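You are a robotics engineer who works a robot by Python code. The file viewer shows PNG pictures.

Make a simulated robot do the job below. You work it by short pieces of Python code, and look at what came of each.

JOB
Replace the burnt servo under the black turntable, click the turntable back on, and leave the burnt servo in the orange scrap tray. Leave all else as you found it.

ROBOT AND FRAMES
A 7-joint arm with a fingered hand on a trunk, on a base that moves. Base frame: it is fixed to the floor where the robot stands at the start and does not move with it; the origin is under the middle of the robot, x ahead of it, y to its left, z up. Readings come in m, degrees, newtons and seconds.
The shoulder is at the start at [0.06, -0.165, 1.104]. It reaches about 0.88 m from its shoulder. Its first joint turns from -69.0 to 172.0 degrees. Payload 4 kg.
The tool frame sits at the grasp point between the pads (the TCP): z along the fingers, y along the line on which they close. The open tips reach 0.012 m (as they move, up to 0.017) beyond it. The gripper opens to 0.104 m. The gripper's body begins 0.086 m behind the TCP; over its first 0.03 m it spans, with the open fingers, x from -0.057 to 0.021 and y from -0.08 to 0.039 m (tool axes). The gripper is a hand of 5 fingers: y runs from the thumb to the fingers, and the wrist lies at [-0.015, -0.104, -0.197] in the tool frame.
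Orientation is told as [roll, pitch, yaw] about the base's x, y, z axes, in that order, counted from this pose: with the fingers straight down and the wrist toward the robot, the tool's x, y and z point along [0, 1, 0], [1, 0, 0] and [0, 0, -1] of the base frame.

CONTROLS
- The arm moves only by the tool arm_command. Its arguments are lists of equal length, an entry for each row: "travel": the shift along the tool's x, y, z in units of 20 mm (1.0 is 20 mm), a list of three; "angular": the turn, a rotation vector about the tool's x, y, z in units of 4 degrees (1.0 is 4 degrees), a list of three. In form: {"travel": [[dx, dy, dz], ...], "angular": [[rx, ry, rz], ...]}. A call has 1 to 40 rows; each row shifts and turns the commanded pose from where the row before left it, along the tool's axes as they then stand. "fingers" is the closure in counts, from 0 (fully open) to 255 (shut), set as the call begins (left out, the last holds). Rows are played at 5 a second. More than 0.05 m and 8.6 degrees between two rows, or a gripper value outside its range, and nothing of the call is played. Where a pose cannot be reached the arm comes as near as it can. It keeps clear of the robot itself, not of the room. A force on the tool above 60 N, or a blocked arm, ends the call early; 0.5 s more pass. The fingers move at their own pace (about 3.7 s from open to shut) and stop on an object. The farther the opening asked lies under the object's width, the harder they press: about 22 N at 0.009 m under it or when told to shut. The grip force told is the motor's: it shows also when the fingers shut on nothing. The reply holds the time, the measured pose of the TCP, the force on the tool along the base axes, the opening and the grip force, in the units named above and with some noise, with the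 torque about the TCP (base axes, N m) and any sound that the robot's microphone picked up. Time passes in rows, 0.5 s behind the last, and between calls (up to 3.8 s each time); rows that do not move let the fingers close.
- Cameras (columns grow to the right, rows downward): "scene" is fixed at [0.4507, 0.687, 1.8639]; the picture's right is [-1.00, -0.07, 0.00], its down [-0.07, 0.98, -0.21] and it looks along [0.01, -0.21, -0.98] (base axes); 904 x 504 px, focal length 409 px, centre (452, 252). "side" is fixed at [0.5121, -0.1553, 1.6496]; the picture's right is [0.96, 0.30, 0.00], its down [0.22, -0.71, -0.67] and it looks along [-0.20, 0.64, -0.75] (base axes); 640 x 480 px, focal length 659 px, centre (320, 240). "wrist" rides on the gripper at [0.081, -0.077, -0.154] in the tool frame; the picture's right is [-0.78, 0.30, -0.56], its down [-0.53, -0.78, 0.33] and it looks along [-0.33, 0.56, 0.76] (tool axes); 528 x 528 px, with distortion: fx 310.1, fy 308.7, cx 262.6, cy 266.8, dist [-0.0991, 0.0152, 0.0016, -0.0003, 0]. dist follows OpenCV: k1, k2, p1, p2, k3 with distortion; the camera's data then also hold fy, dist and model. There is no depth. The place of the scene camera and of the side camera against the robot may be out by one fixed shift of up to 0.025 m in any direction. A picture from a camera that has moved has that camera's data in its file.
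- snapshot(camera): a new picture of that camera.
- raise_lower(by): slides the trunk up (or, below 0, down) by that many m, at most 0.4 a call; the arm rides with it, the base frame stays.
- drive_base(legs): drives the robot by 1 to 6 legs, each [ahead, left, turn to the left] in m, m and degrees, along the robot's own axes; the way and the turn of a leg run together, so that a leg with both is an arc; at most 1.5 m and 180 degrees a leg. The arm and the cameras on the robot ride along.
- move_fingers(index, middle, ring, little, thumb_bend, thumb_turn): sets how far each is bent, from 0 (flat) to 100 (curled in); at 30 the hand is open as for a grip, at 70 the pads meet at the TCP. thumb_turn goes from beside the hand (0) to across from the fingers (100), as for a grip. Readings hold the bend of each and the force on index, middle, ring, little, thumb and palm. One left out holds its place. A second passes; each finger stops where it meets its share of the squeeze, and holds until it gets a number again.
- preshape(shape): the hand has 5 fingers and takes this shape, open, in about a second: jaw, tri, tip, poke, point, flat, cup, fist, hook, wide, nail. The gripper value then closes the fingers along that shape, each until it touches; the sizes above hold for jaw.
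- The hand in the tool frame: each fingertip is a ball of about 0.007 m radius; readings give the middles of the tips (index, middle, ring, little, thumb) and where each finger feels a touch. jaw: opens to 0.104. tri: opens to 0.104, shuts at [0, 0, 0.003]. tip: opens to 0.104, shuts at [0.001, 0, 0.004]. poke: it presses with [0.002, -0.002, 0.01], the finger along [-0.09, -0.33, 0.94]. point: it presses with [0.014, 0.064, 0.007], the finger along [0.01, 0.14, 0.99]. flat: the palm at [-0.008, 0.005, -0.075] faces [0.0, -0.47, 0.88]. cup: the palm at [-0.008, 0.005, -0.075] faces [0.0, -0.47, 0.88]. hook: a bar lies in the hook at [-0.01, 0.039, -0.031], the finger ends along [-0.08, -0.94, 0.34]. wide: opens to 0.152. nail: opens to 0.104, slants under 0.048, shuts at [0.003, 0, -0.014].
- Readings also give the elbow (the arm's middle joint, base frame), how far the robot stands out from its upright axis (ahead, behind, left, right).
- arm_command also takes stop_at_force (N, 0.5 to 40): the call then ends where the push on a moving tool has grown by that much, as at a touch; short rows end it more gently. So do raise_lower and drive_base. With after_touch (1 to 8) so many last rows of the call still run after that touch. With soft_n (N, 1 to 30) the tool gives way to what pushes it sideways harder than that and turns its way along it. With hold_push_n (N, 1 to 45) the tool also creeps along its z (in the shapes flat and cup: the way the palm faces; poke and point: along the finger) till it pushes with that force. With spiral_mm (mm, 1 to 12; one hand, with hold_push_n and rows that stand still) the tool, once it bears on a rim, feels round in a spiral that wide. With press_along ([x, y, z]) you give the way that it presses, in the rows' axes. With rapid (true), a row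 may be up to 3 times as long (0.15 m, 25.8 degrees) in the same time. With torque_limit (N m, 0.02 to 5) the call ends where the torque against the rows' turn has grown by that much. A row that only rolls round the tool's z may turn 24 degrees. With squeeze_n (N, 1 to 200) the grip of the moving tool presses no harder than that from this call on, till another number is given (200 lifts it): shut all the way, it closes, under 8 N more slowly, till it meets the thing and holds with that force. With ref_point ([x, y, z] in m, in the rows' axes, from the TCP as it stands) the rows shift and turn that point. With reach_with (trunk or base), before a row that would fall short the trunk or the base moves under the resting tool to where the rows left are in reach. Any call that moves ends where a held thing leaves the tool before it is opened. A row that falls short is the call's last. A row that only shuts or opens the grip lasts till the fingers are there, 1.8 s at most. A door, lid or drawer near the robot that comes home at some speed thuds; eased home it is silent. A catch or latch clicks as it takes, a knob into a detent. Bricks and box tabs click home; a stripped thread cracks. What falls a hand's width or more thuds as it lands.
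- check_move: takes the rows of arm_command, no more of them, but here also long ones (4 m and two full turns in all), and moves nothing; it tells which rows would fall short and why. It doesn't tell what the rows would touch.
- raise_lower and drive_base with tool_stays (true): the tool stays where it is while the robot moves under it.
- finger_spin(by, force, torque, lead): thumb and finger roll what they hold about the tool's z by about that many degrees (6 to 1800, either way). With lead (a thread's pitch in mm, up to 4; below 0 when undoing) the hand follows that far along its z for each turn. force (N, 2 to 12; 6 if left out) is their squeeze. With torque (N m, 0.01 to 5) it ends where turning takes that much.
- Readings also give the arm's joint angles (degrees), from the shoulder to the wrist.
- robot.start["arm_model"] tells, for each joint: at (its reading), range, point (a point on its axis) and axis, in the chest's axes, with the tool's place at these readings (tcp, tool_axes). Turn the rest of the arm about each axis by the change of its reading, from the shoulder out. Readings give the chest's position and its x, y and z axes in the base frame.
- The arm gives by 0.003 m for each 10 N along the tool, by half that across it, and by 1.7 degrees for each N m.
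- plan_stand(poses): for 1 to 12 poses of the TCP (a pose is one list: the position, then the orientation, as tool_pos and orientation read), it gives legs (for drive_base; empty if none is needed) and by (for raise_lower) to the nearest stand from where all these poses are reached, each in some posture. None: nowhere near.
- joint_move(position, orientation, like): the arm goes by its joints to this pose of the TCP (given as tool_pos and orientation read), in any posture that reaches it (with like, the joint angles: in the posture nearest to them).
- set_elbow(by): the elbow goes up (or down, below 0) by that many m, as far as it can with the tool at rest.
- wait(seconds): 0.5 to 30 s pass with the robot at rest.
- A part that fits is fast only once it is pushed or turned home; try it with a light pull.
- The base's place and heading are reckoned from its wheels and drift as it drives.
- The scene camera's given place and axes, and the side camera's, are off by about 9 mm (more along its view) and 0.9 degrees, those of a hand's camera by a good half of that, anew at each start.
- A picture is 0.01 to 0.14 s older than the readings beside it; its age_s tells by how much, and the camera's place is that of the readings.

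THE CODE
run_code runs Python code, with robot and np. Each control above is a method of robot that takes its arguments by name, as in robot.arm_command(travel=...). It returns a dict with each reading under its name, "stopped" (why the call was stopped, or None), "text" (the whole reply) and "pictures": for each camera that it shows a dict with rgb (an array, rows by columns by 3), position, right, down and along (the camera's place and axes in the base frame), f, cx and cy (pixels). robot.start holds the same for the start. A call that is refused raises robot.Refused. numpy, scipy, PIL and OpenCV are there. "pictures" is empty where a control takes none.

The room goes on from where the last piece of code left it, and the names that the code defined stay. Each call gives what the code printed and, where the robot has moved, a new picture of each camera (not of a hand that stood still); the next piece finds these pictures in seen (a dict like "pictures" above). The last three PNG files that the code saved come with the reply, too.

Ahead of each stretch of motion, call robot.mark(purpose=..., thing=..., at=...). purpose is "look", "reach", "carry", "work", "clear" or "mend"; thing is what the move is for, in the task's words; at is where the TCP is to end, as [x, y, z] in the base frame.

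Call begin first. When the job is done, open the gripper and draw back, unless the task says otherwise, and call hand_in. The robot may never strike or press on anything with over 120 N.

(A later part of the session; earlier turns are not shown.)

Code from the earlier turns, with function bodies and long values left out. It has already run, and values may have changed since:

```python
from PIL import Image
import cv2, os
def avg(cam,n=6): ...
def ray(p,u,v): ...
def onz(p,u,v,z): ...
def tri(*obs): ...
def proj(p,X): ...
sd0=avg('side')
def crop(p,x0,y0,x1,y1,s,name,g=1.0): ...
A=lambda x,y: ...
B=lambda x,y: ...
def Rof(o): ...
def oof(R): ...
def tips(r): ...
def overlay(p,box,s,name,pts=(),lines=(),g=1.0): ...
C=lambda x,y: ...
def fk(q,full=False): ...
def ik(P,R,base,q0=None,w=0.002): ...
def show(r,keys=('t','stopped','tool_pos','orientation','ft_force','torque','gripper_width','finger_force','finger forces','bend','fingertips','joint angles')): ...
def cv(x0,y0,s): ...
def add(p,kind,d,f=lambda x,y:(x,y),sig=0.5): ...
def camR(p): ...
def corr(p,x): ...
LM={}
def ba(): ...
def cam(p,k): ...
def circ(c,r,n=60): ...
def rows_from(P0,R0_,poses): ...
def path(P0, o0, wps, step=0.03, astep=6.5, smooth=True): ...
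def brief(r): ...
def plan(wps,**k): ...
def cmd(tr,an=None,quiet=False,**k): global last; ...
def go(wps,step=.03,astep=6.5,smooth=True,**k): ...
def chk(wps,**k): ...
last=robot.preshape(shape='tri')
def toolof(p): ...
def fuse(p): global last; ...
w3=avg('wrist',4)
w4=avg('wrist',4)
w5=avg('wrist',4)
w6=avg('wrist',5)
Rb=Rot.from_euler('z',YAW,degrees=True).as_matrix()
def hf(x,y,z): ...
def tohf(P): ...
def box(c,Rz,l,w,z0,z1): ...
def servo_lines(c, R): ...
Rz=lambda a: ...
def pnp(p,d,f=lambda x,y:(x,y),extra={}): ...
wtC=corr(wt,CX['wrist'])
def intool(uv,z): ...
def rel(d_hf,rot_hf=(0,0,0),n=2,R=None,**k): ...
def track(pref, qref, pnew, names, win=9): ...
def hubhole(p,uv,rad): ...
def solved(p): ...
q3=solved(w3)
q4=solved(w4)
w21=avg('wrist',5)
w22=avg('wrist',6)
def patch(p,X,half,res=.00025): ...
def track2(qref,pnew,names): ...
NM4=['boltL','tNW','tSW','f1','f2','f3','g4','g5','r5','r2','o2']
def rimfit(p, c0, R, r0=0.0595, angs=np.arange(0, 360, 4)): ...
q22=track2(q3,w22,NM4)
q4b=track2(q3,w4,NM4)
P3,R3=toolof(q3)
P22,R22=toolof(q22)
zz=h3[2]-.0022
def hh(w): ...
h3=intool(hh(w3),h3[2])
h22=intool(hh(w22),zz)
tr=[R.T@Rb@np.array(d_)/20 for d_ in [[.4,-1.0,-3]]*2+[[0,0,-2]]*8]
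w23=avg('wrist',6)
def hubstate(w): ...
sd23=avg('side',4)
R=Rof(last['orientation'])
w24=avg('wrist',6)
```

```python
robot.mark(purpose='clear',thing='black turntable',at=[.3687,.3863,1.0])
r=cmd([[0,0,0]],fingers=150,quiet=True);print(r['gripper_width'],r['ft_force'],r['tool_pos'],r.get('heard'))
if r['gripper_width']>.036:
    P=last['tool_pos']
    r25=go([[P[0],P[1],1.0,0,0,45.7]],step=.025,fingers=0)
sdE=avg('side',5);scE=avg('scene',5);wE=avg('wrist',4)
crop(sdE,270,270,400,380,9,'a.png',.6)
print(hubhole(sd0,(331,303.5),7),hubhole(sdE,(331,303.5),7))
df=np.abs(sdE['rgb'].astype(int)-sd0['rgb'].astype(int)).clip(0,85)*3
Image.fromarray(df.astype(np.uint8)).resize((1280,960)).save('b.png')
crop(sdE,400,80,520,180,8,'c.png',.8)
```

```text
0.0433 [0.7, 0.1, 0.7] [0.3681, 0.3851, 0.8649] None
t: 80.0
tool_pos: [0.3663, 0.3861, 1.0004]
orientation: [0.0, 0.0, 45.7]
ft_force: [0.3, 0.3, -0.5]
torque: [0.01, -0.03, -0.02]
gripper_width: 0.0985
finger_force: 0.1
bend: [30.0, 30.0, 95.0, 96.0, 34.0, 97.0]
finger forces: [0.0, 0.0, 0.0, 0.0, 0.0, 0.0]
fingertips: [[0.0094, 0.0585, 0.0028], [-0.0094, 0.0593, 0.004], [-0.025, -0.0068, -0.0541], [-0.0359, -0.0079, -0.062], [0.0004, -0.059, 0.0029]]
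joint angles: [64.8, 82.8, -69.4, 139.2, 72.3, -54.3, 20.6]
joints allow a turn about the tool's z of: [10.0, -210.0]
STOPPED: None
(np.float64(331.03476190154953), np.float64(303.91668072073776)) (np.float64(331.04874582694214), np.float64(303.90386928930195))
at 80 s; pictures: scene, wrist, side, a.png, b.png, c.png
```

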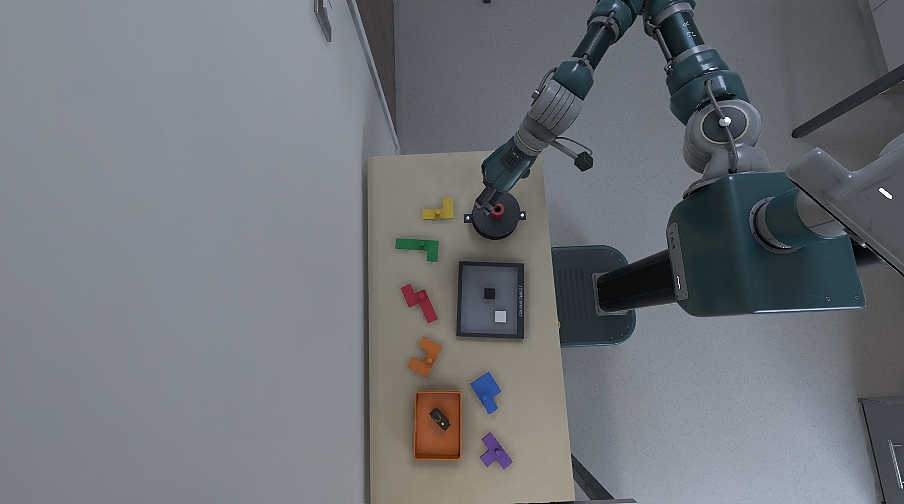

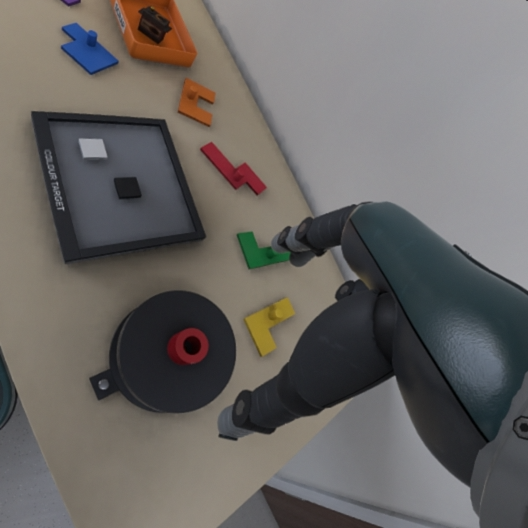

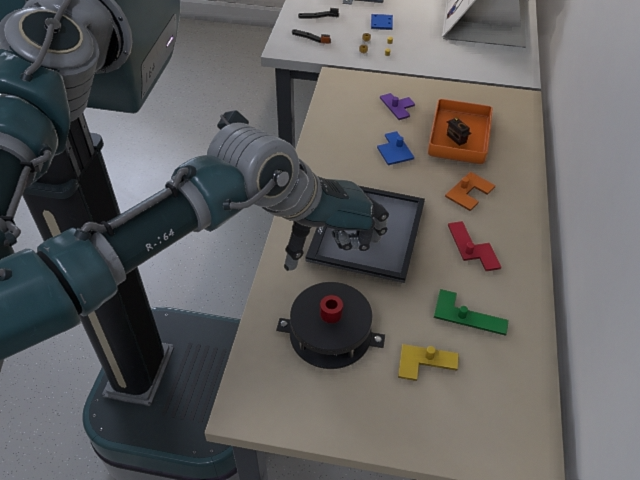

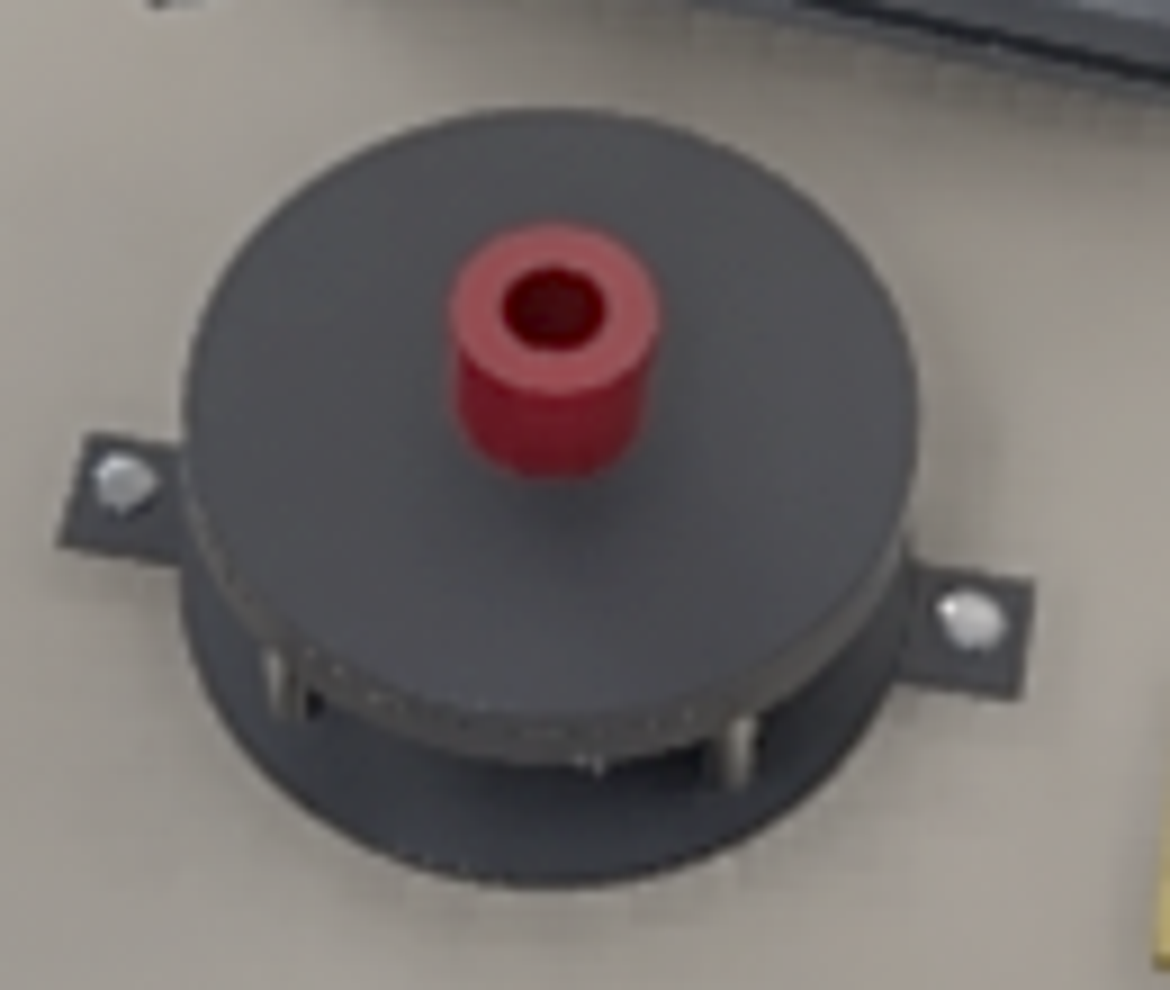

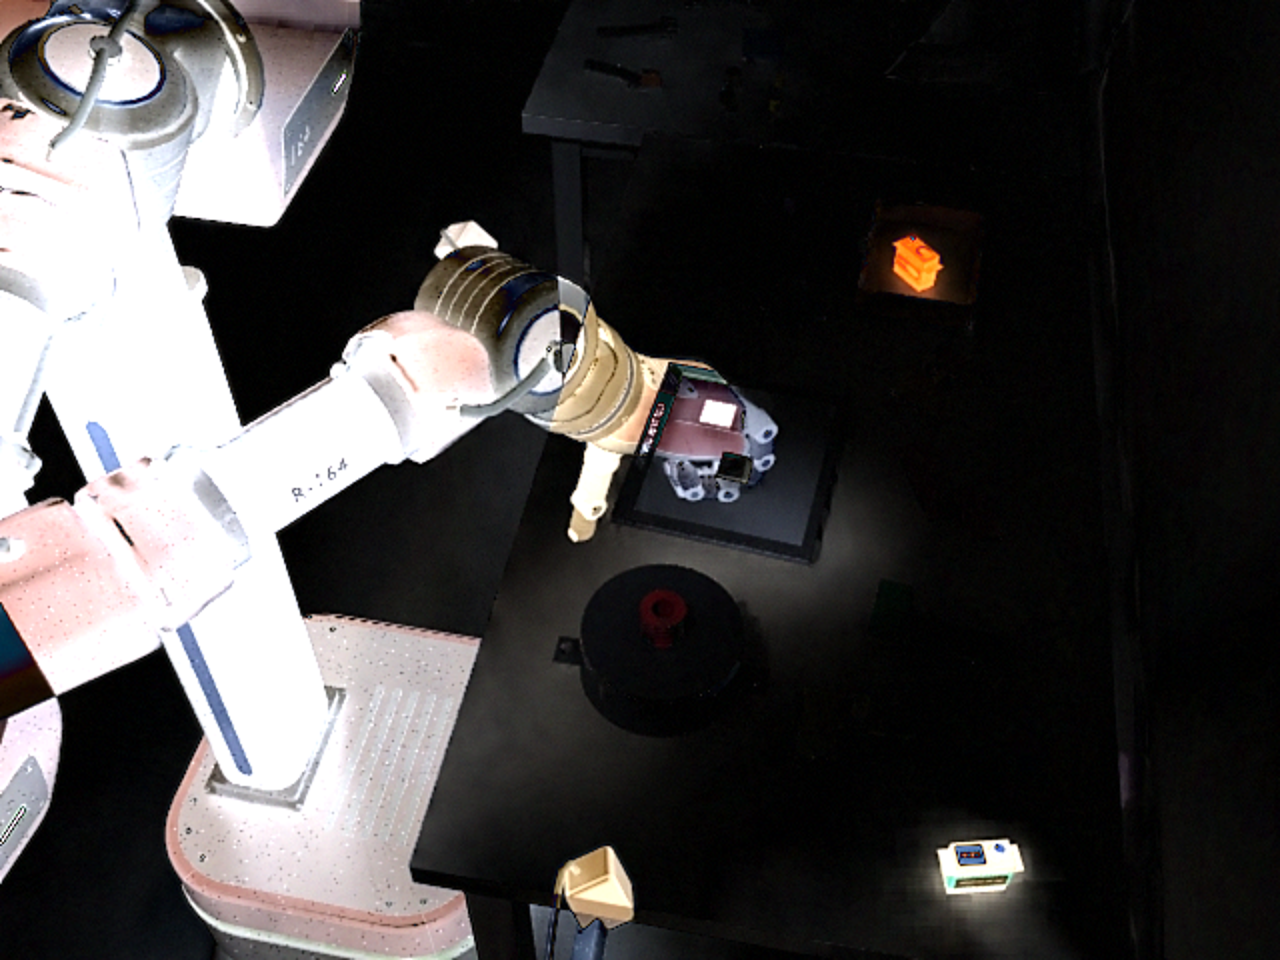

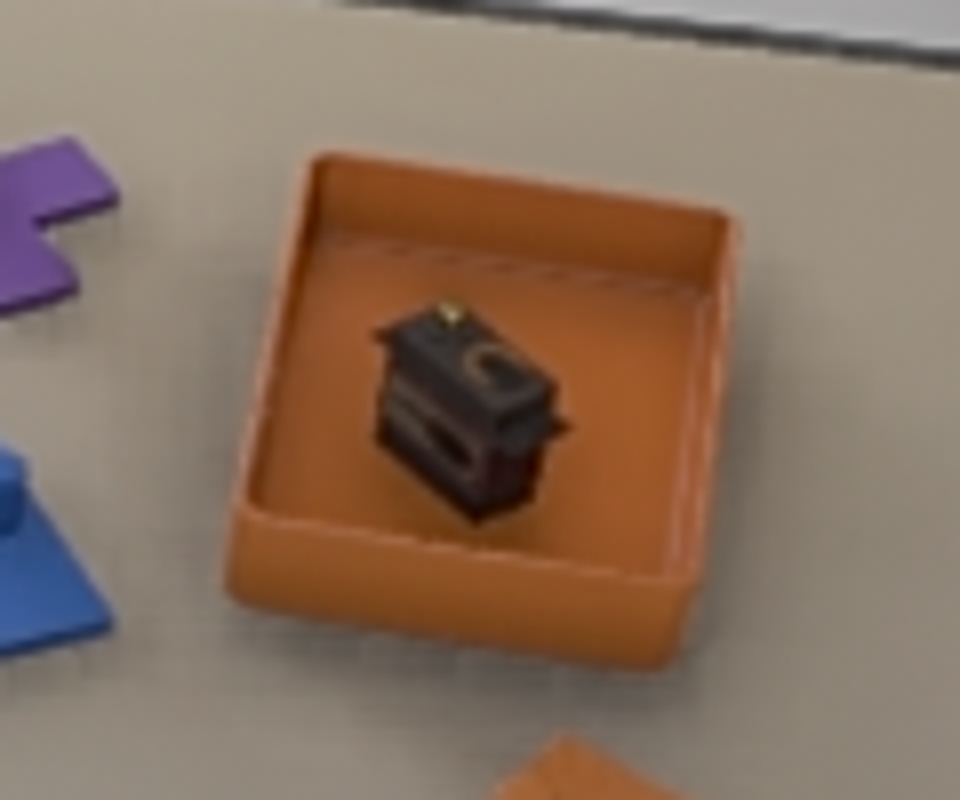

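Request:
hand_in()

```text
Handed in.
```

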